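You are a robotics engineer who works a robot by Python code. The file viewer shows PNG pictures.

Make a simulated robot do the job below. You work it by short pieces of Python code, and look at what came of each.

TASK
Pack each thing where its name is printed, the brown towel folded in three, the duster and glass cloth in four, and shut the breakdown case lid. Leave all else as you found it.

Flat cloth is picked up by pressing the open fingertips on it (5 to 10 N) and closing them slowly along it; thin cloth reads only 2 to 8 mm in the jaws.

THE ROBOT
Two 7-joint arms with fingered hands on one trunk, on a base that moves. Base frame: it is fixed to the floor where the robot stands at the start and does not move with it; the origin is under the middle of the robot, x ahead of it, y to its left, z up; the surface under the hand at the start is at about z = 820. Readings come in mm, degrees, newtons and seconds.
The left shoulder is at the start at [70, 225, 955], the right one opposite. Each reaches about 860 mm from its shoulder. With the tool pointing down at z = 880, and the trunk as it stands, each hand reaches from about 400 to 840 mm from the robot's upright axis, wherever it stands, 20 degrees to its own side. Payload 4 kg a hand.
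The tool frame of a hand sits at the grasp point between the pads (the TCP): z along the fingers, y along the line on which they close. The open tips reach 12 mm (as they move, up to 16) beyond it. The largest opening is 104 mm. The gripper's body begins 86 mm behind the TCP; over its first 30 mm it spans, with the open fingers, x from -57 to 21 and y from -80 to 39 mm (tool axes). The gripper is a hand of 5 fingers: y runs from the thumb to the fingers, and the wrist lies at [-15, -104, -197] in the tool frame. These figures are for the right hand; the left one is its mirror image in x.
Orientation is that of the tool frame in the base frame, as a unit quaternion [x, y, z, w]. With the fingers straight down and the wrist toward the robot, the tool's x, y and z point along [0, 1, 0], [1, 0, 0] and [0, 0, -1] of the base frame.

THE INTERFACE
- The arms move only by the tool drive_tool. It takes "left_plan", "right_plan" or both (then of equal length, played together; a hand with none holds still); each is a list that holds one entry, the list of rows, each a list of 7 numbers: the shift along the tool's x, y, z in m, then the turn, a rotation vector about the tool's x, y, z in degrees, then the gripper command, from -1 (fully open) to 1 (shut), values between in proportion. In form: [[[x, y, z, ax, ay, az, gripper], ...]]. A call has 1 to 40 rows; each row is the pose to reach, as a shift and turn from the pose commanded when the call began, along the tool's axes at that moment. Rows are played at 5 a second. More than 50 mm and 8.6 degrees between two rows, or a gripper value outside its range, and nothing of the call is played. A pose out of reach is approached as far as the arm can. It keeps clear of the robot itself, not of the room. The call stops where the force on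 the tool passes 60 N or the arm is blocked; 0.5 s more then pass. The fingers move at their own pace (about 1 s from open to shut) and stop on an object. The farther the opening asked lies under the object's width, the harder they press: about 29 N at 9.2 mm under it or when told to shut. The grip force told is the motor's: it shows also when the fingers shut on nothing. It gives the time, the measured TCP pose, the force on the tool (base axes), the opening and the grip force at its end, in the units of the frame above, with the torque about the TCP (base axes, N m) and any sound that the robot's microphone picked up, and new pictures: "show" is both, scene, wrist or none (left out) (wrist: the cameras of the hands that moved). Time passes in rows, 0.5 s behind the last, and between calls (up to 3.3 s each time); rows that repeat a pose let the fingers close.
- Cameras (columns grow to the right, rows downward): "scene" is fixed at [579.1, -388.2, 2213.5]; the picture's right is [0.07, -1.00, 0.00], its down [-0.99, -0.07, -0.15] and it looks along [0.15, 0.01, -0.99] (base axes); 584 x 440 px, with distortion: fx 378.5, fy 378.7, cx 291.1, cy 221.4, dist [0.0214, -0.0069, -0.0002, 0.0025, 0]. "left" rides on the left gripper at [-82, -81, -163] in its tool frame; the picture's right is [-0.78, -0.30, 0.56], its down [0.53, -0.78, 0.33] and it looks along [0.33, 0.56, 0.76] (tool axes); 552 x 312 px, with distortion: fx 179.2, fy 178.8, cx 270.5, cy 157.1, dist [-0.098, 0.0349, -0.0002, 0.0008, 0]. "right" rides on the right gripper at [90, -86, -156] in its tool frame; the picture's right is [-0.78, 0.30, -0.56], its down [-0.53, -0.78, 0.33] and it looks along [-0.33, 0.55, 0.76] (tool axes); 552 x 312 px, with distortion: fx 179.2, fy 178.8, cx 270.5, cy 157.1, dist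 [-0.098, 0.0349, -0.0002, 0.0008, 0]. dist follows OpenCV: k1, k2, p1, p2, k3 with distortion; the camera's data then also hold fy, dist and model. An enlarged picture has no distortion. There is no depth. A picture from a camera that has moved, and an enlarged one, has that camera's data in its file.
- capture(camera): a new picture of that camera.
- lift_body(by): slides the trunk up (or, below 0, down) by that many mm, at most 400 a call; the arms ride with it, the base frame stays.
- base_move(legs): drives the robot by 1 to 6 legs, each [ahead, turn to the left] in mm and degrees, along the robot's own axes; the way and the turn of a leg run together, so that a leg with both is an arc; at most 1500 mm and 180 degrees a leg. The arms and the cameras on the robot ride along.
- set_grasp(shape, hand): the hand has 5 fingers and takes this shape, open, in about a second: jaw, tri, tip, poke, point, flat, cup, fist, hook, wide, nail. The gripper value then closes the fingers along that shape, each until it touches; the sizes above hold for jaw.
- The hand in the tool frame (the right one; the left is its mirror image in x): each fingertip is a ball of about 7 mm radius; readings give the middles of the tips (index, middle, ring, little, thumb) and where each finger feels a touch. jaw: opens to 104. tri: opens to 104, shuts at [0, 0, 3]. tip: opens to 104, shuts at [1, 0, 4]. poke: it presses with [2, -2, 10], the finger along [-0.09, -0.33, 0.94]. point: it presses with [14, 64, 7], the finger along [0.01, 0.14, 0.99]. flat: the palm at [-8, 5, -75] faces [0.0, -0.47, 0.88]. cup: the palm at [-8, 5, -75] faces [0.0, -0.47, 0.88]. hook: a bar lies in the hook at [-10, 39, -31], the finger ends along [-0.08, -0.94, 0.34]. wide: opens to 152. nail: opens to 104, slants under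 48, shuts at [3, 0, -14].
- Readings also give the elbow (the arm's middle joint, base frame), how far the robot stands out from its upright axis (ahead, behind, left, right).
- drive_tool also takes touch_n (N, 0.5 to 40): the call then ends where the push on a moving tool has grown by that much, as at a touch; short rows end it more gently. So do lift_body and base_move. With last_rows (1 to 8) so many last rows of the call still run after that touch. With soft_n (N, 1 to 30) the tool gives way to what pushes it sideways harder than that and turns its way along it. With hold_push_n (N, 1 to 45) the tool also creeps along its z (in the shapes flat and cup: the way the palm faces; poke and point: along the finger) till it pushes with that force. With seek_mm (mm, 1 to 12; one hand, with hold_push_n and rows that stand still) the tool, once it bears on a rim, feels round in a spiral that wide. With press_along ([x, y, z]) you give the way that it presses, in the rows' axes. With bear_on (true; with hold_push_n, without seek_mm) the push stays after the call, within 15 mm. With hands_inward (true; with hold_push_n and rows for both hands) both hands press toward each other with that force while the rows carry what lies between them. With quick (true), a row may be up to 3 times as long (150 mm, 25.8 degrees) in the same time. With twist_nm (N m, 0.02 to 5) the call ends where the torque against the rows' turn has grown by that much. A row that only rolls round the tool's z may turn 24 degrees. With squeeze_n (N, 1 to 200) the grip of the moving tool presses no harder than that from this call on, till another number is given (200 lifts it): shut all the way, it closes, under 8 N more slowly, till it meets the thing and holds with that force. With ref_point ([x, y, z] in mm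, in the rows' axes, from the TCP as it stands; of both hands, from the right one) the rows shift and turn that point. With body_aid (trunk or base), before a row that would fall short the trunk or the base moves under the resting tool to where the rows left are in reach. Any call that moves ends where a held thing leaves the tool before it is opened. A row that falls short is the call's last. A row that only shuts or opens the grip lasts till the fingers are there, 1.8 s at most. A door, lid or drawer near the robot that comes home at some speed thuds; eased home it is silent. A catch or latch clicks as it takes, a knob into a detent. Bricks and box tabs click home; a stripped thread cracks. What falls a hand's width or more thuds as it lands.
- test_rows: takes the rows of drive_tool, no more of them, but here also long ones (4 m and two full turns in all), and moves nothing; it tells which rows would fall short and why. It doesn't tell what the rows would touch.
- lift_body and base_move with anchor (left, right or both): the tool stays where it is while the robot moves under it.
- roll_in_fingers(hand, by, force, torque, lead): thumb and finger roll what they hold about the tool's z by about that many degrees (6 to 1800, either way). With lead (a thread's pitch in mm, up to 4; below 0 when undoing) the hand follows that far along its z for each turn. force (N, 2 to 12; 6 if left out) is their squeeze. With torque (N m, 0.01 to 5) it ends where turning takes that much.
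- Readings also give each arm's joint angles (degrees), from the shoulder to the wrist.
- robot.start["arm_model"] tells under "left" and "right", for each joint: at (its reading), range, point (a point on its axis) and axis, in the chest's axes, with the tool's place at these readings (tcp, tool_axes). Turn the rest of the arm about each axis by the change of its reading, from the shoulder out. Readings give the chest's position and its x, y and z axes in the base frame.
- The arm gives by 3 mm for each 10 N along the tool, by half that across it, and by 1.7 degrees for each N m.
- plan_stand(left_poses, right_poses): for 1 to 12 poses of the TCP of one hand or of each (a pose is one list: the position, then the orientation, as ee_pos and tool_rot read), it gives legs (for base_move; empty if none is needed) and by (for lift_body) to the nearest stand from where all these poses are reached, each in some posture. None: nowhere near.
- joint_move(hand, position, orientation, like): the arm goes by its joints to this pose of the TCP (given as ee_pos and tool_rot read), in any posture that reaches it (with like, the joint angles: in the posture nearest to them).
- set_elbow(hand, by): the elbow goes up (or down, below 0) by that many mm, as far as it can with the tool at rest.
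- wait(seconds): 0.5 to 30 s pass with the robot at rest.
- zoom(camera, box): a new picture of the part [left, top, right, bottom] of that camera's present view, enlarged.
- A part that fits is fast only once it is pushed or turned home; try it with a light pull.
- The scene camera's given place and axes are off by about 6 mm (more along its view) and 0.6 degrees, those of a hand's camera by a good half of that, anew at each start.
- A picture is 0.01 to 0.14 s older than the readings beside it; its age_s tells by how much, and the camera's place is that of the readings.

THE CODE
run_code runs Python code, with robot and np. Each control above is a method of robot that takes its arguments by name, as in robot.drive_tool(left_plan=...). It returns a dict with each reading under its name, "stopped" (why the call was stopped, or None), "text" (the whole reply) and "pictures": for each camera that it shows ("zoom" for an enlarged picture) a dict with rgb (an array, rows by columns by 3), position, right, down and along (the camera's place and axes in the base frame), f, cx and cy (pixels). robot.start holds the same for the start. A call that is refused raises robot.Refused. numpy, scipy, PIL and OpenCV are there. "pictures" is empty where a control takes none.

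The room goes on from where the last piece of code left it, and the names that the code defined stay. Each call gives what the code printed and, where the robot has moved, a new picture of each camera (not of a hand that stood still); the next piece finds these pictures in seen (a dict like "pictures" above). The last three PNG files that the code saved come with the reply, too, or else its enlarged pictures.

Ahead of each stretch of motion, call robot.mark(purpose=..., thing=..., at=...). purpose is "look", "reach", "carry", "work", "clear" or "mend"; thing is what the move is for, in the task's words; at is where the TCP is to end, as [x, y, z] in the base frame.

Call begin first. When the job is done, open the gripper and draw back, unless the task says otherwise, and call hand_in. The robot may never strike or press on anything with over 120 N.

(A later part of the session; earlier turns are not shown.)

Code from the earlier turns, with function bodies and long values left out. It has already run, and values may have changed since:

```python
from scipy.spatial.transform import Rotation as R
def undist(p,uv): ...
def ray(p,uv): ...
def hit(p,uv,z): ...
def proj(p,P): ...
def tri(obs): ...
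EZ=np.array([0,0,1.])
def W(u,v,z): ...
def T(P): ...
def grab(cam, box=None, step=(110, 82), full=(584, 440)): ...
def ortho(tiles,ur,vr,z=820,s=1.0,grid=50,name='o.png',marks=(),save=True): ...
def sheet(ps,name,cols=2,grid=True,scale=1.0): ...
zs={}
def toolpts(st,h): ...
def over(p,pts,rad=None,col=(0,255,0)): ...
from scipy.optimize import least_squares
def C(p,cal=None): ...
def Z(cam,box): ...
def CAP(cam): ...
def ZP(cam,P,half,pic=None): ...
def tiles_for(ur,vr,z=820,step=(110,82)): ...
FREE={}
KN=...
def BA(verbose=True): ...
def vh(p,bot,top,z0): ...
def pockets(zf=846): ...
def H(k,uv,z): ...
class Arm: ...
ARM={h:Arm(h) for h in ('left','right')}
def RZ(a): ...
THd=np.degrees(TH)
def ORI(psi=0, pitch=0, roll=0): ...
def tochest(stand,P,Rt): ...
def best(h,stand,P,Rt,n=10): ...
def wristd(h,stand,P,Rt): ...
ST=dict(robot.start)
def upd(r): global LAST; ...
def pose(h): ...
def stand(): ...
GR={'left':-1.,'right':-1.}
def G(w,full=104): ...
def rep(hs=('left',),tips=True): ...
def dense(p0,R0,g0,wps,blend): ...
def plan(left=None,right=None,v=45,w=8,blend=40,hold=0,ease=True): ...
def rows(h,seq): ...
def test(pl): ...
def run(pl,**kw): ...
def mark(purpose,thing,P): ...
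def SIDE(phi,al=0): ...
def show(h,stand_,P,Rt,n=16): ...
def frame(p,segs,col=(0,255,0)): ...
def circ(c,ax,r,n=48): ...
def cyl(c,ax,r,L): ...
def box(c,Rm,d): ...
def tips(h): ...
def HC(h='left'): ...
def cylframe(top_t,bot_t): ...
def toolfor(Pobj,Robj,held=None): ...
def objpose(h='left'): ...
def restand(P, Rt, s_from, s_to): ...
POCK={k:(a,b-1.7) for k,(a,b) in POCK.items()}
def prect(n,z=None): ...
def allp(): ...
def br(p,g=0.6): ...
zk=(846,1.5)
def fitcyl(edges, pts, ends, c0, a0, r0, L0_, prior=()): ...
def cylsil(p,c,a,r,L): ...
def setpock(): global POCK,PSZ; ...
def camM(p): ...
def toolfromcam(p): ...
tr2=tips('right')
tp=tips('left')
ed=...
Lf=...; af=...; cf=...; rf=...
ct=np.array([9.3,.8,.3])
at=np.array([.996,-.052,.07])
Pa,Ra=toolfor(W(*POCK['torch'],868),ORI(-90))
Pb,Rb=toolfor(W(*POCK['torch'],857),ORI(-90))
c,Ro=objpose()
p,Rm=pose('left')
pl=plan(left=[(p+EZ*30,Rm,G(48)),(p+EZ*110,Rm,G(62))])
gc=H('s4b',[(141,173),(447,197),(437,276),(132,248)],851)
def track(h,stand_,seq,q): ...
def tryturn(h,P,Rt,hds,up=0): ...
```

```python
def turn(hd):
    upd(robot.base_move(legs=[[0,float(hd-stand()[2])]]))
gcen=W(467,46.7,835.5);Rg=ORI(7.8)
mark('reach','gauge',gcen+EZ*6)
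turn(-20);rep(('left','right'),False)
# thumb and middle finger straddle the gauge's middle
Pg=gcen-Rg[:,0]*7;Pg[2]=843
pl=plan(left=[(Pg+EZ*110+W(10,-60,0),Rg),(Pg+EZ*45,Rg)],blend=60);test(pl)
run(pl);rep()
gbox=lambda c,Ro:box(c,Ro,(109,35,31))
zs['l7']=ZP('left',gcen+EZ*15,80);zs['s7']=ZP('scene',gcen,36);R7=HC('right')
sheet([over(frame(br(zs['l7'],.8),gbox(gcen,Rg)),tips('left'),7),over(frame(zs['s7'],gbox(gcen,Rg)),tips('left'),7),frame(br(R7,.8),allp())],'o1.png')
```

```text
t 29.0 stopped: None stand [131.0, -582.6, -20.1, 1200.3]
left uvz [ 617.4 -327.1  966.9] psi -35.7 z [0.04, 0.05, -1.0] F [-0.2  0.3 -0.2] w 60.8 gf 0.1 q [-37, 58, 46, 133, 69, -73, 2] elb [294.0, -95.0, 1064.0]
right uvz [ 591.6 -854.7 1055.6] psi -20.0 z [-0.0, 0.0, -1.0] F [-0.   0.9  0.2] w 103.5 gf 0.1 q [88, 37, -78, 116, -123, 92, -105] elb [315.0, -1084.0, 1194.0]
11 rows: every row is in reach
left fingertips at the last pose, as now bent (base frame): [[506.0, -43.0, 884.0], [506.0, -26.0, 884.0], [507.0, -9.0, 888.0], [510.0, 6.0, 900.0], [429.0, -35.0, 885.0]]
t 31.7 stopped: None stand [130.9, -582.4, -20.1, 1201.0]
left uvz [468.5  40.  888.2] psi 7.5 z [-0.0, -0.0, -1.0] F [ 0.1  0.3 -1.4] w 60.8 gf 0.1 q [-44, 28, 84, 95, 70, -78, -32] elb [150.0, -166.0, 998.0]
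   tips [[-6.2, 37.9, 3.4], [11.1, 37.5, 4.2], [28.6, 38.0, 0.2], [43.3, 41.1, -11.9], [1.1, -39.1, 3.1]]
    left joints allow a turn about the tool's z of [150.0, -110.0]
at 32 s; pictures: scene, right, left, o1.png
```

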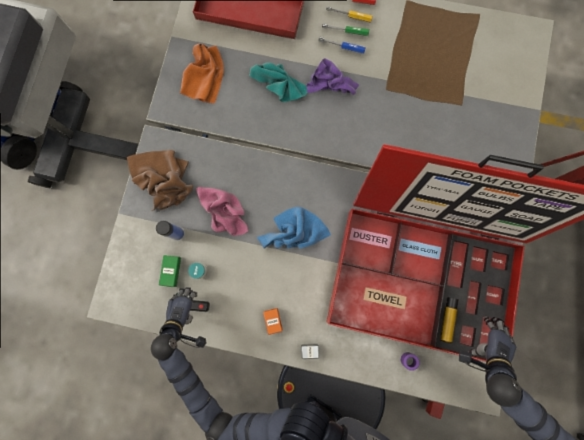

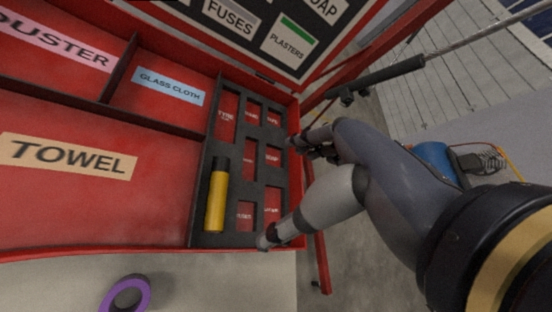

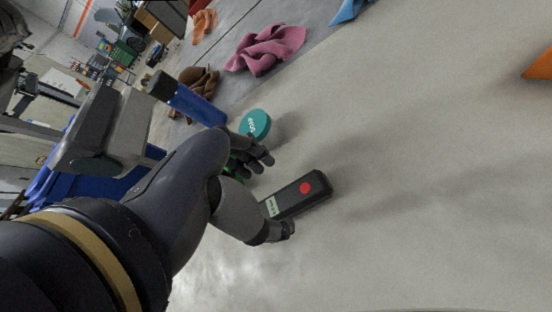

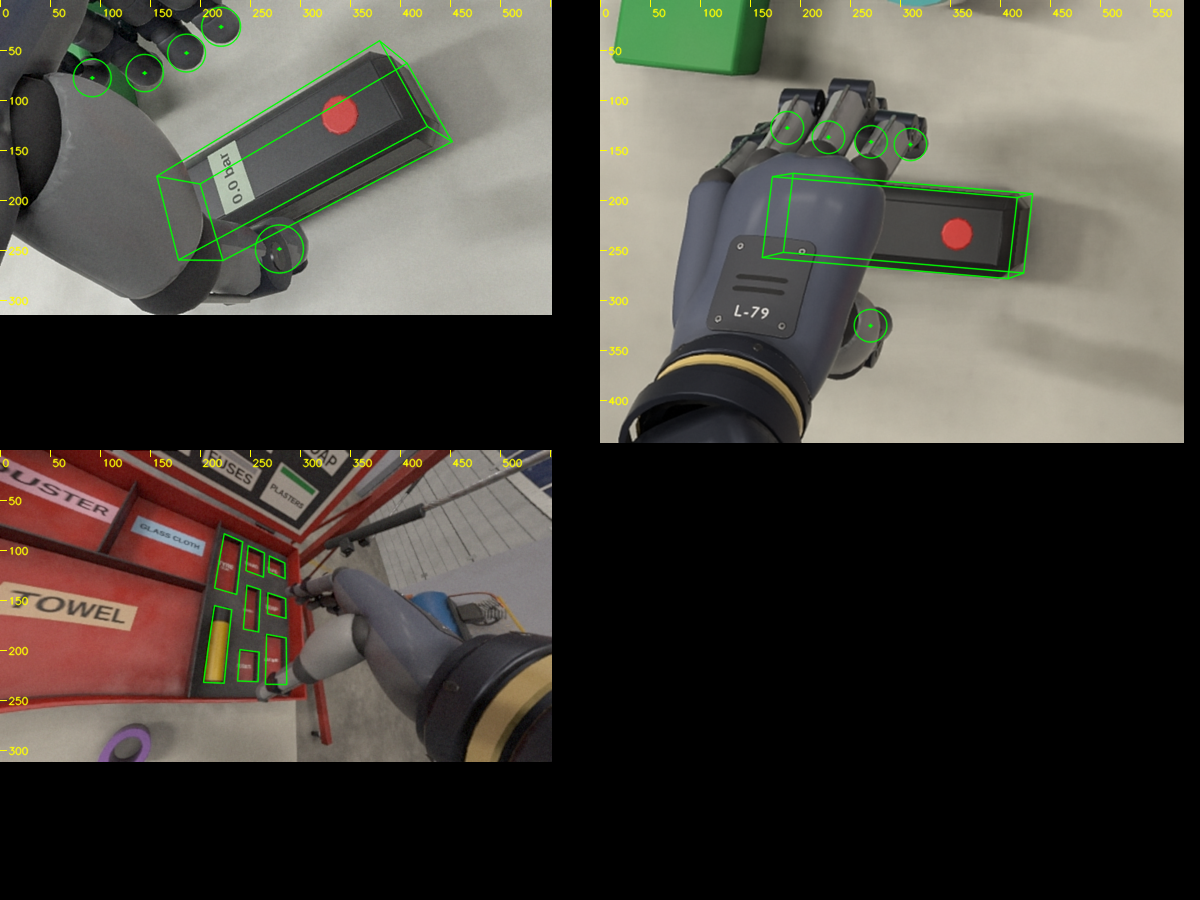

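```python
Pg[2]=843.5
pl=plan(left=[(Pg,Rg,G(54))],v=25);pl['left']+=[(Pg,Rg,G(38)),(Pg,Rg,1),(Pg,Rg,1)]
run(pl,squeeze_n=18);rep()
zs['l8']=ZP('left',gcen+EZ*10-Rg[:,0]*20,60);zs['s8']=ZP('scene',gcen,30)
R8=HC('right');zs['r8a']=ZP('right',W(610,-920,846),56,R8);zs['r8b']=ZP('right',W(800,-920,846),56,R8)
sheet([br(zs[k],.75) for k in('l8','s8','r8a','r8b')],'o1.png')
```

```text
t 34.7 stopped: None stand [131.0, -582.4, -20.1, 1201.0]
left uvz [467.   40.2 843.4] psi 8.0 z [-0.01, 0.01, -1.0] F [ 0.7 -0.1 -1.1] w 32.2 gf 17.8 q [-42, 25, 80, 93, 68, -73, -36] elb [150.0, -180.0, 983.0]
   tips [[-6.2, 22.9, 3.7], [11.1, 22.1, 3.9], [28.2, 22.9, -0.7], [43.4, 20.1, -11.8], [-1.1, -22.8, 2.2]]
    left_mean force [0.22, 0.24, -1.14]
    left_touch [[-5.7, 18.9, 4.3], [11.1, 17.6, 3.9], [28.5, 17.3, 0.1], [42.5, 16.9, -8.5], [-0.6, -18.3, 2.0]]
    right_mean force [0.97, 0.16, 1.04]
    left joints allow a turn about the tool's z of [150.0, -250.0]
at 35 s; pictures: scene, left, o1.png
```

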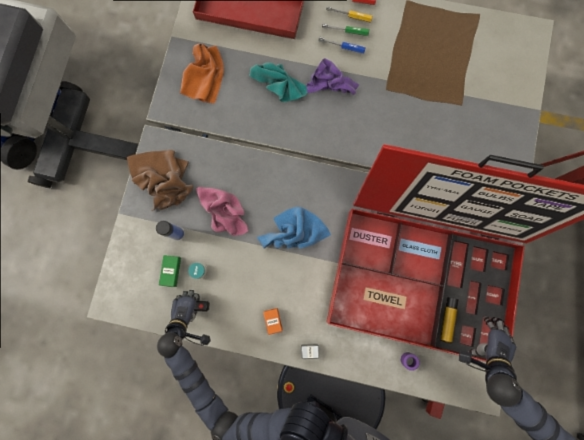

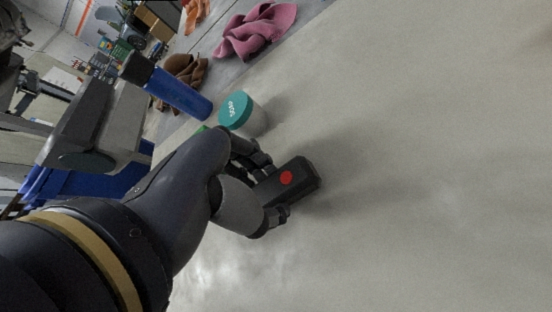

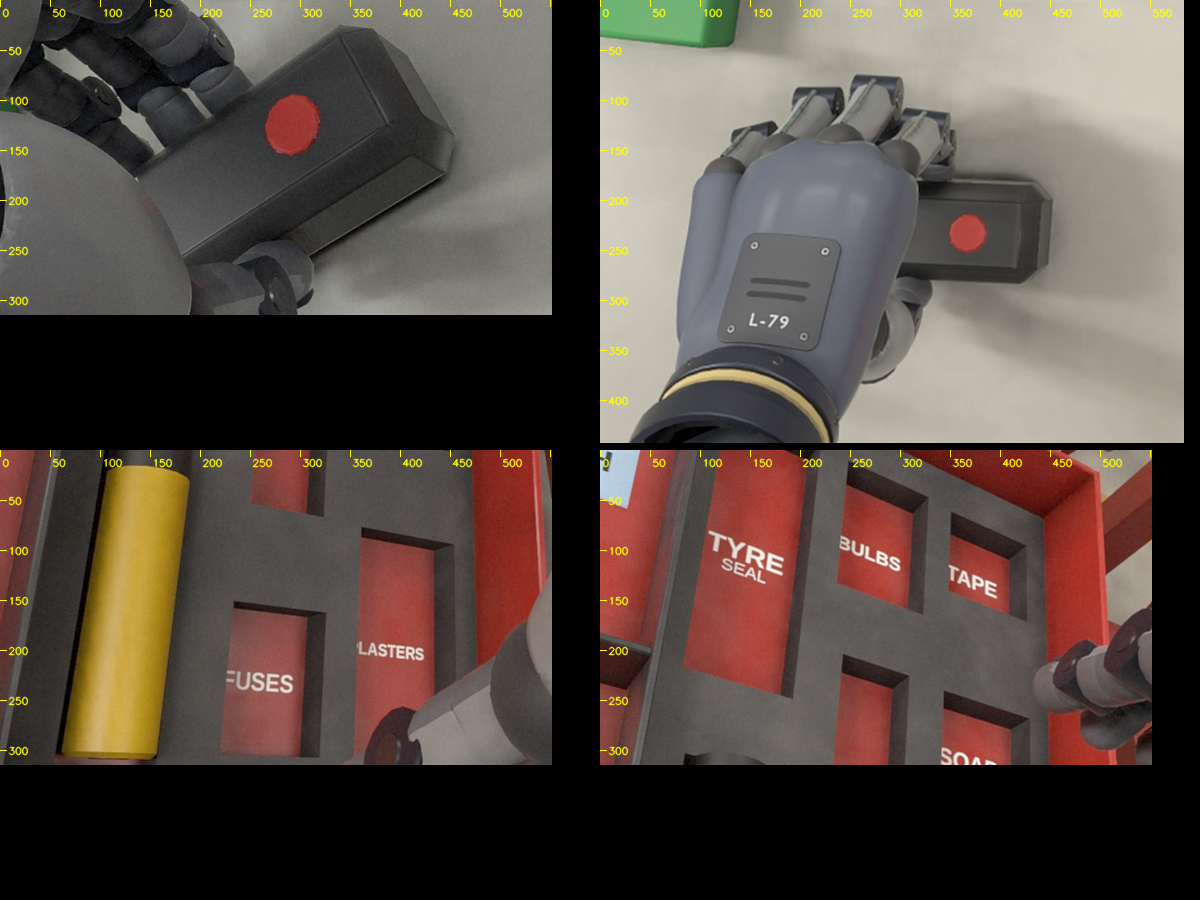

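```python
def addobs(n,k,uv,sg=.6,scene=None,z=zk):
    if n not in FREE: FREE[n]=dict(obs=[(zs[scene[0]],scene[1],.6)],z=z)
    FREE[n]['obs'].append((zs[k],uv,sg))
addobs('fusNL','r8a',(220,305));addobs('fusNR','r8a',(320,308));addobs('plFR','r8a',(455,94))
addobs('fusFL','r8a',(234,151),scene=('s_k3',(196,253)));addobs('fusFR','r8a',(326,162),scene=('s_k3',(295,275)))
addobs('plFL','r8a',(362,77),scene=('s_k3',(347,190)));addobs('gNR','r8a',(324,67),scene=('s_k3',(301,176)))
addobs('tyNL','r8b',(84,216));addobs('tyNR','r8b',(193,249),scene=('s_k4',(144,393)))
addobs('buFR','r8b',(328,48),scene=('s_k4',(333,110)));addobs('buNR','r8b',(323,165),scene=('s_k4',(309,275)))
addobs('taFL','r8b',(351,62),scene=('s_k4',(365,124)));addobs('taFR','r8b',(426,97),scene=('s_k4',(481,148)));addobs('taNR','r8b',(428,172),scene=('s_k4',(465,263)))
addobs('gFL','r8b',(243,204),scene=('s_k4',(203,337)));addobs('gFR','r8b',(309,225),scene=('s_k4',(283,354)))
addobs('soFL','r8b',(345,241),scene=('s_k4',(328,369)));addobs('soFR','r8b',(429,268),scene=('s_k4',(449,395)))
addobs('gbtn','l7',(340,115))
BA();setpock()
fc=H('s_bf',[(379,292),(497,285),(500,375),(382,380)],856);print(fc,fc.mean(0));d=fc[1]-fc[0]+fc[2]-fc[3];print(np.degrees(np.arctan2(d[1],d[0]))+90,np.linalg.norm(d)/2)
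fcen=W(*fc.mean(0)[:2],838);Rf=ORI(np.degrees(np.arctan2(d[1],d[0]))+90)
Pf=fcen+Rf[:,0]*8;Pf[2]=851
pl=plan(right=[(Pf+EZ*110+W(30,-70,0),Rf,G(68)),(Pf+EZ*40,Rf,G(68))],blend=60);test(pl)
print(track('right',stand(),pl['right'],ST['right_joint angles']))
```

```text
known right (352, 182) [-1.6 -1. ]
known left (298, 168) [-2.  0.]
known left (162, 240) [-1.8 -0.3]
pl0 [573.8 182.6 856.5] [0.8 0.3 0.3 0.6]
pl1 [579.2 145.2 856.1] [0.8 0.5 1.4 2. ]
pl2 [560.6 142.3 855.3] [0.3 0.5 0.3 0.3]
pl3 [556.  180.2 856. ] [0.3 0.4 0.5 1.2]
bu0 [ 477.7 -224.   866.7] [0.2 0.2]
bu1 [ 493.5 -258.7  867. ] [0.3 0.3]
bu2 [ 477.1 -266.1  867.4] [0.2 0.2]
bu3 [ 460.9 -231.6  867.3] [0.2 0.2]
torch [426.6 245.8 969.9] [0.4 0.2 0.3]
soap [590.8  62.9 865.2] [0.3 0.2]
tabFL [341.8 419.6 819.8] [0.3 0.3]
matL [732.8 416.8 819.3] [0.  0.2 0.3]
twFL [ 664.2 -546.8  830.5] [0.1 0.5]
twNR [ 619.5 -695.8  830.5] [0.2 0.9]
caseFLtop [ 513.7 -434.7  896. ] [0.2 1.5 1.1]
caseFLbot [ 514.2 -434.   822.4] [0.3 1.3]
gbtn [470.8  16.6 852. ] [1.  0.6 0.1 0.1]
caseBLtop [ 925.1 -437.9  894.3] [0.6 2.9]
lidBL [ 936.5 -435.3  907.9] [2.5 5.8]
torchNR [ 541.1 -870.7  846.1] [0.5 0.3]
torchNL [ 541.9 -831.2  846. ] [0.8 0.4 0.5]
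torchFL [ 694.8 -831.8  845.3] [0.3 0.4]
fusNL [ 546.  -897.9  846.1] [0.1 0.5 0.5]
fusNR [ 545.7 -945.4  846.1] [0.3 0.1 0.3]
plFR [  654.1 -1024.    846. ] [0.2 0.4 0.5]
plNL [ 541.1 -964.   845.9] [0.1 0.1]
tyFL [ 899.4 -825.8  845.3] [0.1 0.4]
tyFR [ 899.8 -879.5  845. ] [0.3 0.7]
tyNL [ 736.  -824.9  845.8] [0.  0.8 0.3]
fusFL [ 609.4 -898.1  846. ] [0.3 0.4]
fusFR [ 609.6 -945.7  846. ] [0.2 0.3]
plFL [ 654.2 -964.4  846.1] [0.1 0.1]
gNR [ 655.8 -942.1  845.9] [0.1 0.1]
tyNR [ 735.7 -878.4  845.6] [0.2 0.3]
buFR [ 894.3 -949.8  845.1] [0.2 0.2]
buNR [ 810.5 -949.3  845.7] [0.1 0.1]
taFL [ 890.8 -966.   845.8] [0.1 0.1]
taFR [  891.2 -1024.4   844.9] [0.3 0.3]
taNR [  833.  -1023.6   846.3] [0.2 0.3]
gFL [ 769.1 -902.6  845.8] [0.1 0.2]
gFR [ 769.4 -942.1  845.9] [0.1 0.1]
soFL [ 766.9 -965.   845.9] [0.2 0.2]
soFR [  767.3 -1024.2   845.8] [0.2 0.3]
scene [-0.81, -2.2, -16.89, 0.0, -0.34, 0.98]
left [-1.44, -2.68, 0.78, -0.28, 0.0, 0.1]
right [-3.51, 2.72, 3.86, -0.32, 0.13, -0.36]
{'tyre': [817.8, -852.0, 163.6, 53.4], 'bulbs': [852.6, -922.8, 83.6, 53.2], 'tape': [862.0, -994.9, 58.1, 57.7], 'torch': [617.9, -851.0, 154.0, 39.5], 'fuses': [577.7, -922.1, 63.5, 47.3], 'plasters': [597.6, -994.1, 112.9, 59.5], 'gauge': [712.7, -922.5, 113.3, 39.6], 'soap': [737.4, -994.7, 59.5, 59.3]}
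[[ 416.7 -361.9  856. ]
 [ 433.  -419.1  856. ]
 [ 390.8 -429.5  856. ]
 [ 375.6 -372.3  856. ]] [ 404.  -395.7  856. ]
15.374160292349842 59.29771871357642
14 rows: right hand would fall short: row 11, 12, 13, 14 (row 11: the arm would meet the robot's body; short by 38.0 mm and 2.0 degrees; no clear posture reaches the last pose from here; it does with the base -200.0 mm ahead and 0.0 to the left; with body_aid the robot looks for a place from which the rows are in reach)
right fingertips at the last pose, as now bent (base frame): [[391.0, -435.0, 888.0], [394.0, -452.0, 887.0], [396.0, -469.0, 891.0], [395.0, -484.0, 910.0], [275.0, -454.0, 889.0]]
(array([  46.3,  -23. ,  -99.2,  100.3, -164. ,  104.1, -101. ]), np.float64(0.0), np.float64(31.416959191907836), array([ 368.5, -752.5,  994.1]))
at 35 s; pictures: scene
```

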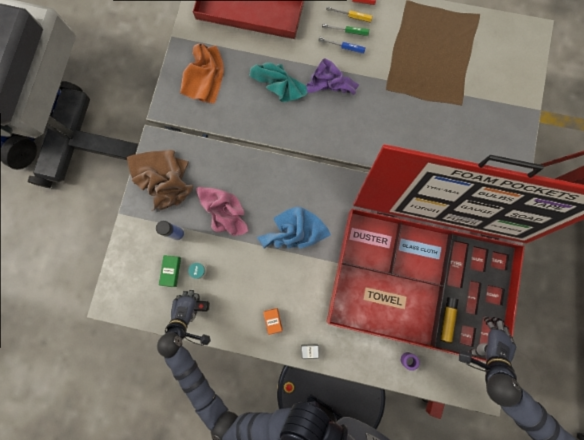

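```python
Rf=ORI(105.4);Pf=fcen+Rf[:,0]*9;Pf[2]=851
pl=plan(right=[(Pf+EZ*110+W(30,-70,0),Rf,G(84)),(Pf,Rf,G(84))],blend=60);test(pl)
print(track('right',stand(),pl['right'],ST['right_joint angles']))
for n,P,Rt in(('pickf',Pf,Rf),('placef',W(578,-922,860),ORI(0)),('pickb',W(478,-245,860),ORI(116)),('pickb',W(478,-245,860),ORI(26)),('placeb',W(853,-923,865),ORI(0))):
    for hd in(-20,10,30): print(n,hd,show('right',(131,-582,hd,1200),P,Rt))
```

```text
20 rows: right hand would fall short: row 14, 15, 16, 17, 18, 19, 20 (row 14: joint 7 at its end (1 is at the shoulder); short by 18.0 mm and 5.0 degrees; another posture of the arm reaches the last pose; with body_aid the robot looks for a place from which the rows are in reach)
right fingertips at the last pose, as now bent (base frame): [[314.0, -399.0, 848.0], [330.0, -397.0, 847.0], [347.0, -395.0, 851.0], [362.0, -395.0, 870.0], [332.0, -515.0, 849.0]]
(array([  96.6,  -21.4, -118.8,   95.7,  -97.5,   18.8, -172. ]), np.float64(0.0), np.float64(110.65567479967521), array([ 447.8, -792.8, 1226.3]))
pickf -20 [71, -18, -105, 91, 83, -46, -17] m4 elb[434, -802, 1098]
pickf 10 [47, 11, -80, 113, 53, -68, -4] m31 elb[485, -794, 980] | [106, -8, -133, 113, -149, 14, -108] m14 elb[540, -679, 1276]
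pickf 30 [22, 22, -53, 128, 39, -82, -6] m16 elb[469, -774, 915] | [102, 15, -136, 128, -160, 29, -99] m4 elb[615, -645, 1255]
placef -20 [73, 51, -95, 110, 43, -51, 55] m33 elb[235, -1120, 1135] | [35, 42, -46, 110, -143, 70, -150] m20 elb[198, -1069, 1000]
placef 10 [0, 3, 41, 129, 20, -97, -22] m14 elb[256, -817, 871] | [-28, 44, 24, 129, -143, 72, -157] m14 elb[188, -1037, 985]
placef 30 [86, 18, 122, 132, -36, -94, -130] m11 elb[629, -692, 1167] | [8, -3, 84, 132, -158, 107, 136] m6 elb[348, -721, 873]
pickb -20 none
pickb 10 [82, -16, -108, 63, 113, -41, -38] m6 elb[522, -629, 1150]
pickb 30 [83, 11, -106, 87, 92, -36, -14] m34 elb[607, -619, 1153] | [25, -20, -21, 87, -156, 97, 128] m3 elb[373, -564, 930]
pickb -20 none
pickb 10 none
pickb 30 [89, -7, -115, 93, 51, -79, 116] m16 elb[558, -531, 1188] | [73, -2, -98, 93, -144, 91, -77] m19 elb[561, -561, 1099]
placeb -20 none
placeb 10 [58, 57, -64, 70, 59, -49, 27] m66 elb[453, -1025, 1105] | [98, 0, 131, 70, 111, 39, 98] m16 elb[566, -751, 1231]
placeb 30 [79, 91, -104, 83, 69, -32, 38] m42 elb[479, -1022, 1193] | [93, 18, 118, 83, 126, 55, 88] m28 elb[630, -691, 1209]
at 35 s; pictures: scene
```

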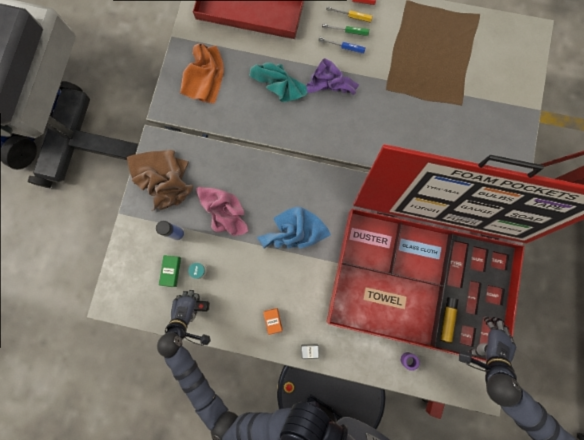

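```python
p,Rm=pose('left')
def fitrigid(obs,c0,R0_,sig=(5,5,3,3,3,5),lines=(),planes=(),verbose=True):
    # obs: (pic,uv,model point); lines: (pic,uv,model point,model direction); planes: (world point, model normal, offset, sigma)
    def un(x): return c0+R0_@x[:3],R0_@R.from_rotvec(np.radians(x[3:])).as_matrix()
    ro=[(C(p)['position'],ray(C(p),uv)[0],np.array(m,float)) for p,uv,m in obs];rl=[(C(p)['position'],ray(C(p),uv)[0],np.array(m,float),np.array(d,float)) for p,uv,m,d in lines]
    def f(x):
        c,Ro=un(x);o=list(x/np.array(sig))
        for P,d,m in ro: o+=list(np.cross(c+Ro@m-P,d)/.5)
        for P,d,m,a in rl:
            n=np.cross(d,Ro@a);o.append((c+Ro@m-P)@n/np.linalg.norm(n)/.5)
        for P,n,off,sg in planes: o.append(((P-c)@(Ro@np.array(n,float))-off)/sg)
        return np.array(o)
    so=least_squares(f,np.zeros(6))
    if verbose: print('shift',so.x,'res',np.round(so.fun[6:],1))
    return un(so.x)
gc=H('s4b',[(141,173),(447,197),(437,276),(132,248)],851.5);gcen=W(*gc.mean(0)[:2],835.7)
Rg=ORI(7.7);GM=[Rg.T@(W(*x)-gcen) for x in gc];GB=Rg.T@(W(*H('s4b',(382,232),852.5))-gcen);print(np.array(GM),GB)
c,Ro=fitrigid([(zs['l8'],(292,124),GB),(zs['s8'],(368,232),GB),(zs['l8'],(391,123),GM[2]),(zs['s8'],(421,263),GM[2]),(zs['s8'],(423,203),GM[1])],gcen,Rg,sig=(3,3,.7,1,1,4),lines=[(zs['l8'],(188,250),GM[2],(1,0,0)),(zs['s8'],(306,259),GM[2],(1,0,0))])
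HELD=(Rm.T@(c-p),Rm.T@Ro);print(HELD[0],np.degrees(R.from_matrix(HELD[1]).as_rotvec()))
def carry(n,Robj,zhov,hd,lift=50,rmax=690,name=None):
    s=stand();s2=(s[0],s[1],hd,s[3]);Ph,Rh=toolfor(W(*POCK[n],zhov),Robj)
    Pq=Ph.copy();b=W(s[0],s[1],Ph[2]);r=np.linalg.norm(Ph-b)
    if r>rmax: Pq=b+(Ph-b)*rmax/r
    Pc,Rc=restand(Pq,Rh,s2,s);p,Rm=pose('left')
    pl=plan(left=[(p+EZ*lift,Rm),(Pc,Rc)],blend=40);print('via',T(Pc));r=test(pl)
    Pc2,Rc2=restand(Ph-EZ*(zhov-850),Rh,s2,s);print(track('left',s,pl['left']+[(Pc2,Rc2)],ST['left_joint angles']))
    return pl
pl=carry('gauge',ORI(-90),940,-72)
```

```text
[[ 49.   11.6 -15.8]
 [-49.1  12.4 -15.8]
 [-48.8 -12.2 -15.8]
 [ 48.9 -11.8 -15.8]] [-30.   -0.1 -16.8]
shift [ 0.2  0.6  0.2 -0.6  0.4 -1.9] res [ 0.8  0.6  0.7  0.9  0.8  0.1 -0.5 -0.1 -0.2 -2.  -2.8 -0.5  0.6  2.8  0.6 -0.  -1.5]
[6.2 1.5 8. ] [-0.8 -0.  -1.6]
via [ 752.7 -338.7  948. ]
13 rows: every row is in reach
left fingertips at the last pose, as now bent (base frame): [[699.0, -477.0, 946.0], [712.0, -466.0, 946.0], [725.0, -454.0, 950.0], [735.0, -443.0, 962.0], [673.0, -439.0, 949.0]]
(array([  3.5,  60.9,  -2.6,  96.9,  69.7, -59.3, -14.2]), np.float64(22.025001713349518), np.float64(0.1323993233295937), array([ 401.1, -135. , 1041.5]))
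at 35 s; pictures: scene
```

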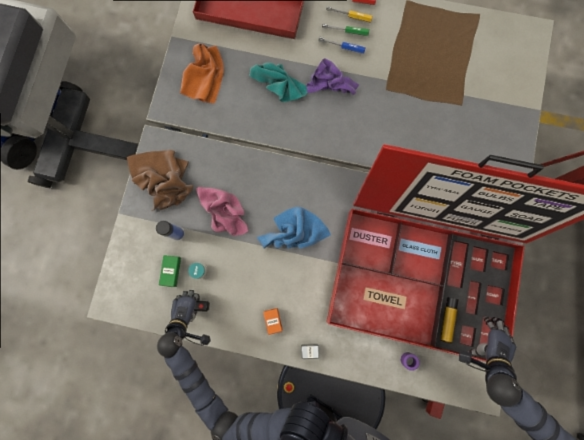

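```python
mark('carry','gauge',toolfor(W(*POCK['gauge'],850),ORI(-90))[0])
run(pl);turn(-72);rep(tips=False)
Ph,Rh=toolfor(W(*POCK['gauge'],845.7+15.7+7),ORI(-90))
run(plan(left=[(Ph,Rh)],v=35));rep()
def look2(n,size,off=20,hl=60,hs=32,h='left',segs=None):
    c,Ro=objpose(h);k=str(len(zs));a='h'+k;b='s'+k
    zs[a]=ZP(h,c-pose(h)[1][:,0]*off*(1 if h=='left' else -1),hl);zs[b]=ZP('scene',c,hs)
    sg=(segs(c,Ro) if segs else box(c,Ro,size))
    sheet([br(zs[a]),br(zs[b],.75)]+[frame(frame(br(zs[q]),sg),[prect(n)],(255,255,0)) for q in(a,b)],'o1.png');print(a,b,'obj',T(c),'pocket',np.round(POCK[n],1));return zs[a],zs[b]
a,b=look2('gauge',(109,35,31.4),segs=lambda c,Ro:box(c,Ro,(109,35,31.4))+[[c+Ro@GM[i%4] for i in range(5)],circ(c+Ro@GB,Ro[:,2],7)])
```

```text
t 40.9 stopped: None stand [130.8, -582.7, -72.6, 1201.0]
left uvz [ 702.7 -927.2  950.7] psi -92.1 z [0.0, 0.01, -1.0] F [-0.6  0.6 -0.4] w 31.3 gf 17.9 q [8, 66, 3, 102, 74, -69, -9] elb [667.0, -528.0, 1073.0]
    left_touch [[-5.5, 18.0, 3.4], [10.7, 17.7, 3.9], [26.9, 18.6, 0.2], [43.4, 16.7, -9.1], [0.3, -17.5, 1.4]]
t 42.6 stopped: None stand [131.2, -582.6, -72.6, 1201.0]
left uvz [ 707.3 -921.6  876.8] psi -91.5 z [0.0, 0.01, -1.0] F [-0.5  0.7 -0.3] w 31.6 gf 18.0 q [2, 62, 2, 99, 70, -62, -14] elb [651.0, -519.0, 1045.0]
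   tips [[-6.2, 22.9, 3.7], [11.1, 22.1, 3.9], [27.7, 22.4, -0.1], [43.3, 20.8, -11.0], [-0.1, -23.5, 1.6]]
    left_touch [[-6.1, 18.3, 4.4], [10.9, 18.3, 4.2], [27.2, 17.9, -0.4], [42.7, 16.9, -8.3], [0.1, -17.6, 2.4]]
    left joints allow a turn about the tool's z of [160.0, -100.0]
h65 s65 obj [ 713.5 -923.2  868.8] pocket [ 712.7 -922.5]
at 43 s; pictures: scene, right, left, o1.png
```

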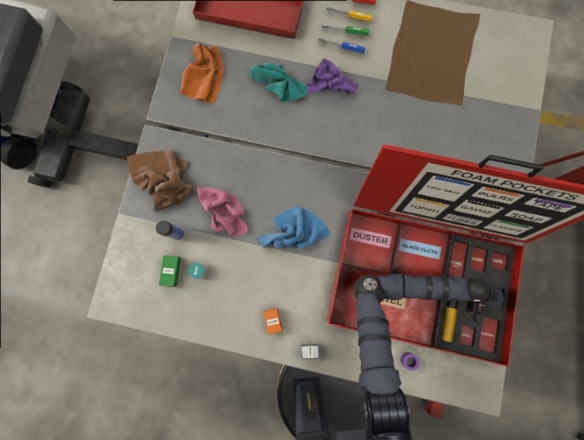

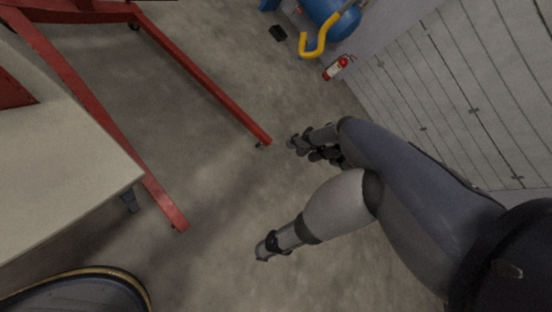

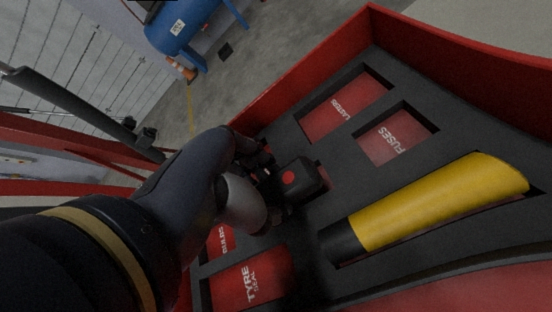

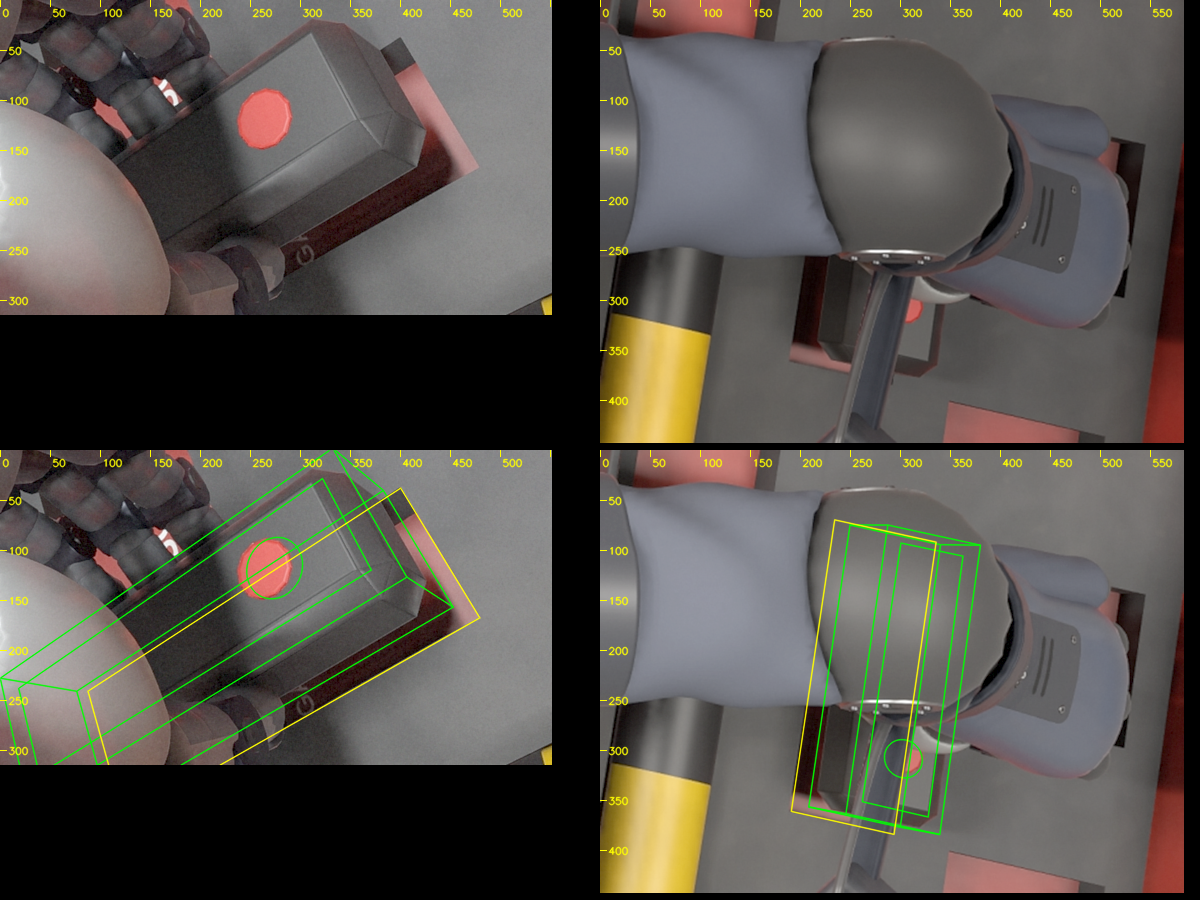

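```python
c,Ro=objpose();p,Rm=pose('left');tp=tips('left')
pls=[(tp[i],(0,1,0),17.7+4.7,.8) for i in(0,1,2)]+[(tp[4],(0,-1,0),17.7+5.2,.8)]
c,Ro=fitrigid([(a,(264,119),GB),(a,(356,121),GM[2]),(a,(312,35),GM[1]),(b,(327,362),GM[1])],c,Ro,sig=(3,3,2,4,3,4),lines=[(a,(170,232),GM[2],(1,0,0)),(a,(130,160),GM[1],(1,0,0))],planes=pls)
print(T(c),np.degrees(R.from_matrix(ORI(-90).T@Ro).as_rotvec()))
HELD=(Rm.T@(c-p),Rm.T@Ro);print(HELD[0],np.degrees(R.from_matrix(HELD[1]).as_rotvec()))
sg=box(c,Ro,(109,35,31.4))+[[c+Ro@GM[i%4] for i in range(5)],circ(c+Ro@GB,Ro[:,2],7)]
sheet([frame(frame(br(q),sg),[prect('gauge')],(255,255,0)) for q in(a,b)],'o1.png')
```

```text
shift [ 1.9 -2.  -1.7  8.1 -0.3  0.5] res [ 0.3  0.7 -0.3  0.1  0.1 -0.1 -0.5 -1.4  0.8  0.6  0.5 -0.3 -1.4  0.6  0.3 -0.2 -0.1  0.7]
[ 715.4 -921.2  870.5] [ 7.8 -0.3  0.4]
[ 8.1 -0.6  6.3] [ 7.3 -0.5 -1.1]
at 43 s; pictures: o1.png
```

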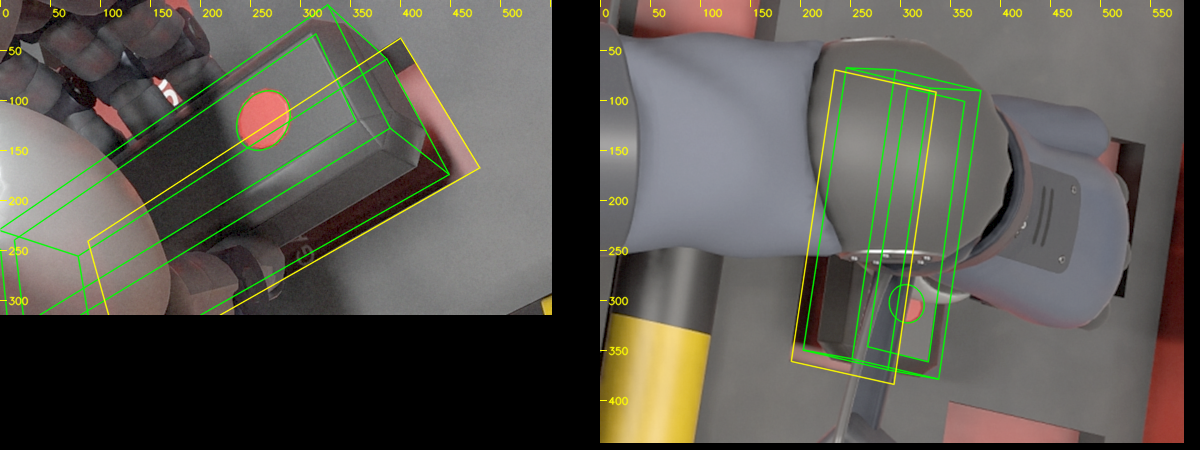

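```python
Pb=p+W(-2.4,-.3,0);Pb[2]=857.5
def insert(h,Pb,Rb,tn=7):
    p,Rm=pose(h);Pa=Pb.copy();Pa[2]=p[2]-2
    n=max(2,int(np.ceil((Pa[2]-Pb[2])/7)))
    return run({h:[(Pa,Rb,GR[h])]+[(Pa+(Pb-Pa)*i/n,Rb,GR[h]) for i in range(1,n+1)]},touch_n=tn)
insert('left',Pb,Rm);rep()
c,Ro=objpose();sheet([br(ZP('left',c-Ro[:,0]*20,60)),br(ZP('scene',c,32),.75)],'o1.png')
```

```text
t 43.9 stopped: None stand [131.3, -582.5, -72.6, 1201.0]
left uvz [ 705.  -922.   857.9] psi -91.5 z [0.0, 0.01, -1.0] F [-0.5 -1.1 -0.6] w 31.6 gf 17.7 q [1, 60, 0, 98, 69, -60, -14] elb [646.0, -519.0, 1037.0]
   tips [[-6.2, 22.9, 3.7], [11.1, 22.1, 3.9], [27.7, 22.4, -0.1], [43.3, 20.8, -11.0], [-0.1, -23.5, 1.6]]
    left_touch [[-5.8, 17.8, 4.4], [11.0, 18.1, 4.0], [27.6, 18.3, -0.6], [42.7, 16.7, -7.3], [-0.5, -18.8, 2.0]]
    left joints allow a turn about the tool's z of [160.0, -240.0]
at 44 s; pictures: scene, left, o1.png
```

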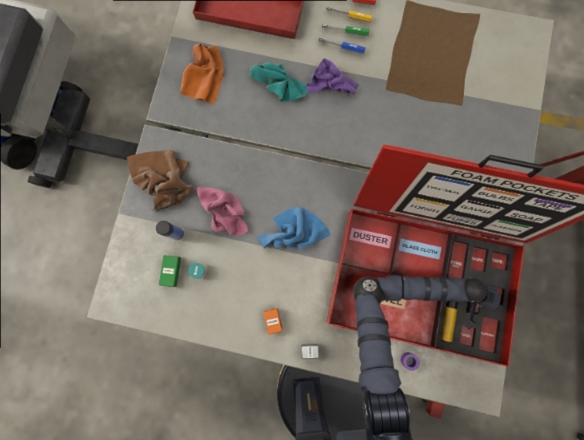

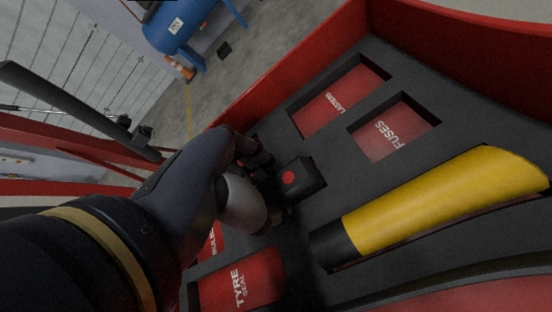

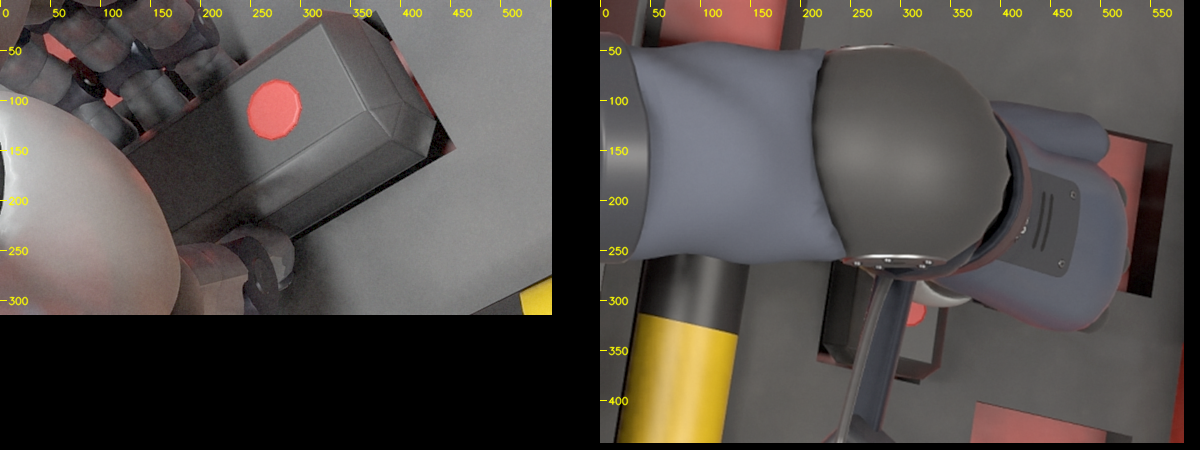

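```python
def release(h,w,wnext,thing,up=100,to=None,Rto=None,full=104):
    p,Rm=pose(h);to=p+EZ*up if to is None else to;mark('clear',thing,to);GR[h]=G(w,full)
    pl=plan(**{h:[(p+EZ*55,Rm,G(w,full)),(to,Rm if Rto is None else Rto,G(wnext,full))]},blend=25)
    pl[h]=[(p,Rm,G(w,full))]*2+pl[h];run(pl)
release('left',45,80,'gauge',up=90);rep(tips=False)
sc=H('s4c',(308,227),865);print(sc);scen=W(sc[0],sc[1],842.5);Rsp=ORI(15);Ps=scen-Rsp[:,0]*2.5;Ps[2]=852
mark('reach','soap',Ps)
turn(-22)
pl=plan(left=[(Ps+EZ*100+W(10,-70,0),Rsp),(Ps+EZ*42,Rsp)],blend=60);test(pl);run(pl);rep()
zs['l9']=ZP('left',scen+EZ*22,60);zs['s9']=ZP('scene',W(*POCK['gauge'],846),45)
sheet([over(frame(br(zs['l9'],.8),cyl(scen,EZ,27.5,45)),tips('left'),7),br(zs['s9'],.7)],'o1.png')
```

```text
t 46.5 stopped: None stand [131.2, -582.5, -72.6, 1201.0]
left uvz [ 704.6 -922.2  947.7] psi -91.5 z [0.0, 0.02, -1.0] F [-0.4 -0.5 -0.9] w 78.7 gf 0.1 q [7, 67, 4, 102, 74, -69, -9] elb [666.0, -524.0, 1075.0]
    left joints allow a turn about the tool's z of [160.0, -170.0]
[590.7  62.8 865. ]
12 rows: every row is in reach
left fingertips at the last pose, as now bent (base frame): [[641.0, -36.0, 889.0], [639.0, -20.0, 889.0], [638.0, -3.0, 893.0], [637.0, 12.0, 908.0], [546.0, -40.0, 890.0]]
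t 52.1 stopped: None stand [130.9, -582.3, -23.1, 1201.0]
left uvz [592.1  61.1 893.7] psi 14.9 z [0.0, -0.0, -1.0] F [ 0.5  0.7 -1.9] w 78.7 gf 0.1 q [-35, 41, 77, 82, 59, -74, -21] elb [253.0, -138.0, 1006.0]
   tips [[-6.2, 46.6, 3.8], [10.9, 47.1, 4.6], [27.9, 48.0, 0.1], [43.0, 48.4, -15.1], [0.1, -48.7, 3.4]]
    left joints allow a turn about the tool's z of [80.0, -110.0]
at 52 s; pictures: scene, right, left, o1.png
```

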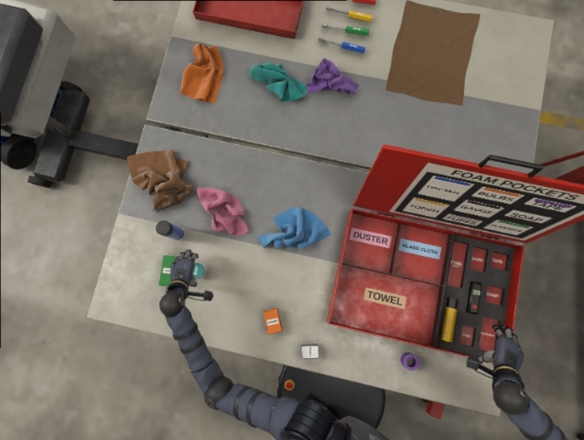

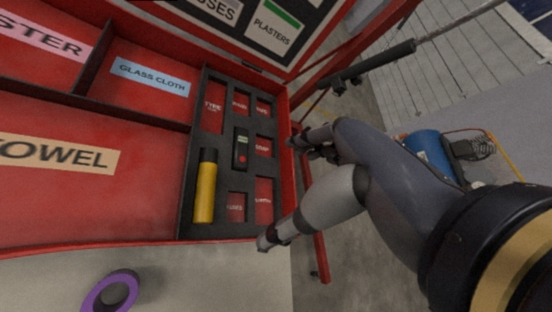

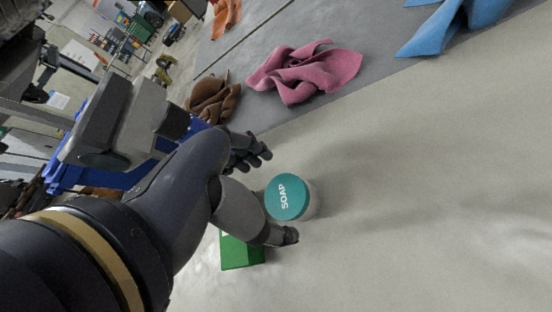

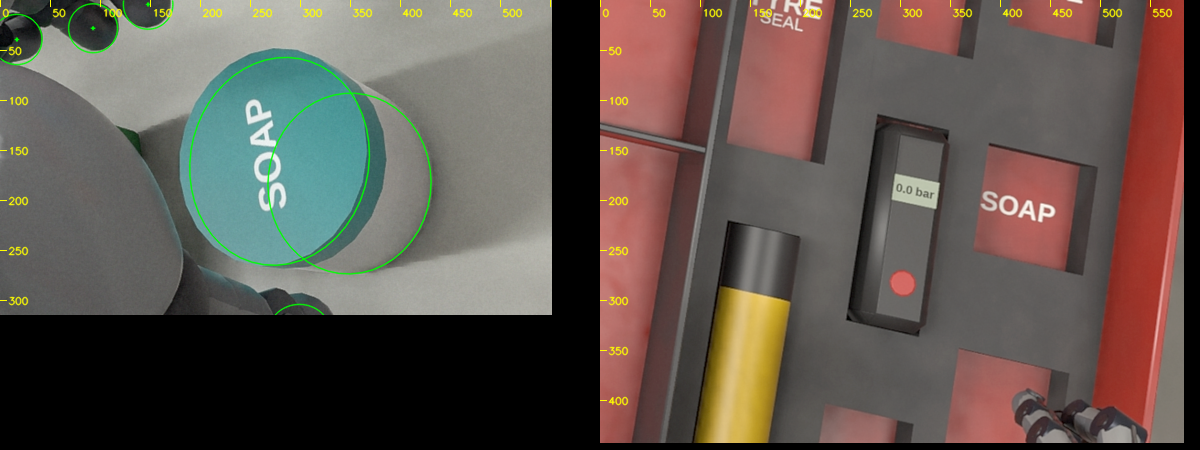

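```python
def fitcirc(obs,c0,r0,ax=EZ,zs_=3):
    ro=[(C(p)['position'],ray(C(p),uv)[0]) for p,uv in obs]
    def f(x):
        c=c0+x[:3];o=[x[0]/10,x[1]/10,x[2]/zs_,x[3]/2]
        for P,d in ro: o.append((np.linalg.norm(P+d*((c-P)@ax)/(d@ax)-c)-r0-x[3])/.4)
        return np.array(o)
    so=least_squares(f,np.zeros(4));print('res',so.fun[4:]);return c0+so.x[:3],r0+so.x[3]
ct_,rs_=fitcirc([(zs['l9'],uv) for uv in[(180,170),(275,48),(367,150),(265,265),(207,88),(340,225)]]+[(zs['s4c'],uv) for uv in[(193,230),(310,111),(423,222),(300,343)]],scen+EZ*22.5,28)
print(T(ct_),rs_,H('s4c',[(350,232),(464,228)],820))
scen=ct_.copy();hs=ct_[2]-820;scen[2]=820+hs/2
Ps=scen-Rsp[:,0]*2.5;Ps[2]=852
pl=plan(left=[(Ps,Rsp,G(72))],v=25);pl['left']+=[(Ps,Rsp,G(58)),(Ps,Rsp,1),(Ps,Rsp,1)]
run(pl,squeeze_n=18);rep()
zs['l10']=ZP('left',scen+EZ*10,60);zs['s10']=ZP('scene',scen,30)
sheet([over(frame(br(zs[k],.8),cyl(scen,EZ,rs_,hs)),tips('left'),7) for k in('l10','s10')],'o1.png')
```

```text
res [ 0.6  0.3 -0.2  0.2 -0.7 -0.8 -0.2 -0.1  0.5  0.3]
[591.   61.8 869.8] 28.138239508070974 [[590.4  63.6 820. ]
 [597.6  35.6 820. ]]
t 55.3 stopped: None stand [131.0, -582.5, -23.2, 1201.0]
left uvz [591.1  59.7 852. ] psi 14.9 z [0.0, -0.0, -1.0] F [ 1.4  0.2 -2.2] w 43.1 gf 17.8 q [-33, 39, 74, 80, 58, -69, -24] elb [251.0, -148.0, 992.0]
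   tips [[-5.9, 29.1, 4.4], [10.5, 30.8, 4.0], [27.5, 23.3, -0.2], [42.7, 25.9, -12.1], [-1.0, -30.0, 2.9]]
    left_mean force [1.49, 0.6, -2.42]
    left_touch [[-4.1, 25.7, 4.2], [9.8, 24.5, 4.1], None, None, [0.3, -25.2, 3.4]]
    right_mean force [0.55, -0.67, 1.15]
    left joints allow a turn about the tool's z of [70.0, -170.0]
at 55 s; pictures: scene, left, o1.png
```

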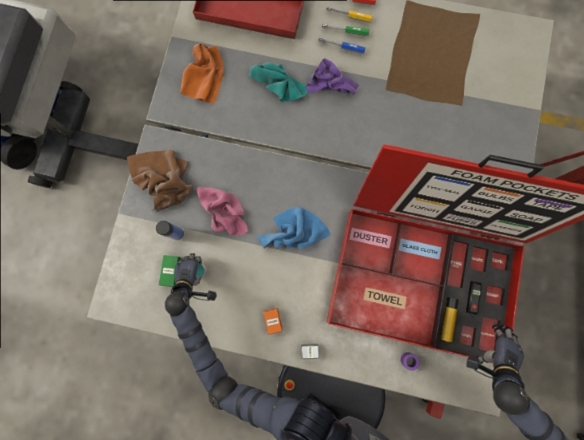

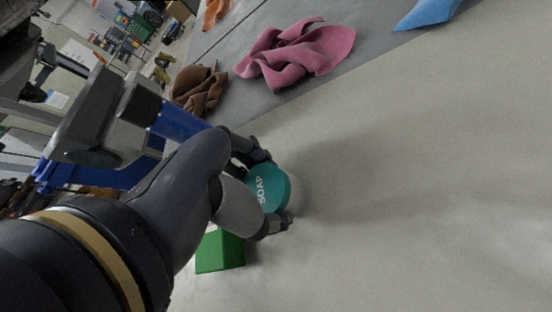

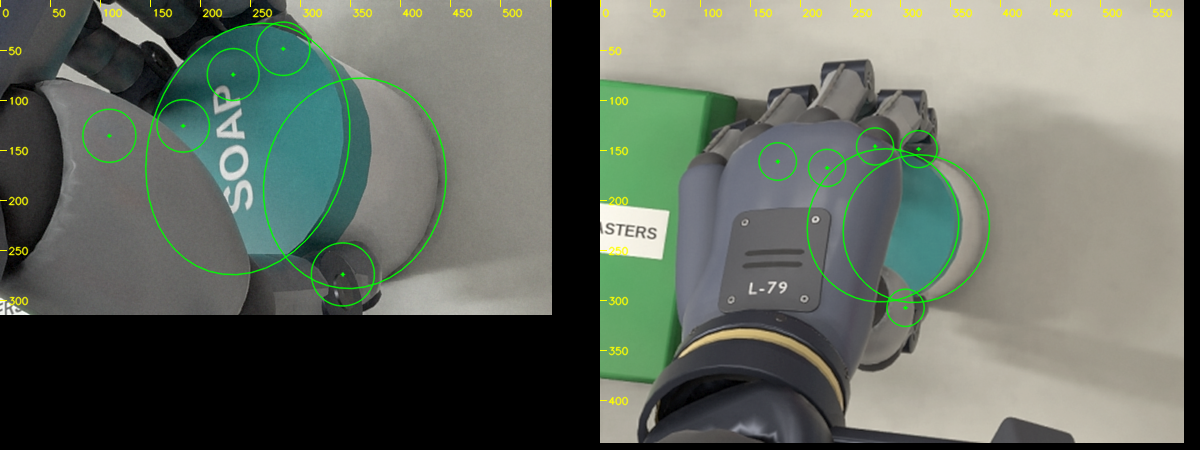

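```python
HELD=(np.array([3.3,0,7.5]),np.eye(3));Ro_=ORI(-8)
pl=carry('soap',Ro_,950,-72,lift=60)
mark('carry','soap',toolfor(W(*POCK['soap'],850),Ro_)[0])
run(pl);turn(-72)
Ph,Rh=toolfor(W(*POCK['soap'],845.7+24.5+8),Ro_)
pl=plan(left=[(Ph+EZ*45,Rh),(Ph,Rh)],v=35,blend=30);test(pl);run(pl);rep()
a,b=look2('soap',None,off=0,segs=lambda c,Ro:[circ(c-Ro[:,2]*24.5,Ro[:,2],28),circ(c+Ro[:,2]*23,Ro[:,2],26)])
```

```text
via [ 799.2 -410.8  957.5]
14 rows: every row is in reach
left fingertips at the last pose, as now bent (base frame): [[752.0, -524.0, 951.0], [744.0, -509.0, 951.0], [730.0, -499.0, 955.0], [724.0, -484.0, 967.0], [700.0, -551.0, 952.0]]
(array([ 30.2,  33.1, -14.1,  86.1,   2.2, -95.8,  66.2]), np.float64(2.0374796112337634), np.float64(0.0811612859532147), array([ 497.4, -303. ,  969.7]))
4 rows: every row is in reach
left fingertips at the last pose, as now bent (base frame): [[591.0, -1119.0, 882.0], [597.0, -1103.0, 882.0], [595.0, -1086.0, 886.0], [603.0, -1071.0, 898.0], [537.0, -1096.0, 883.0]]
t 62.5 stopped: None stand [131.3, -582.7, -71.4, 1201.2]
left uvz [ 736.7 -998.3  885.6] psi -7.9 z [-0.0, 0.0, -1.0] F [ 1.1  1.  -3.2] w 42.5 gf 18.5 q [34, 37, -19, 88, 7, -99, 69] elb [602.0, -674.0, 990.0]
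   tips [[-5.9, 29.1, 4.4], [10.5, 30.8, 4.0], [27.2, 22.0, 0.3], [42.7, 25.9, -12.1], [0.0, -30.9, 2.8]]
    left_touch [[-4.1, 25.7, 4.7], [10.2, 24.8, 3.1], [23.2, 19.0, 0.3], None, [0.5, -26.3, 2.9]]
    left joints allow a turn about the tool's z of [160.0, -90.0]
h71 s71 obj [ 737.2 -995.   878.1] pocket [ 737.4 -994.7]
at 62 s; pictures: scene, right, left, o1.png
```

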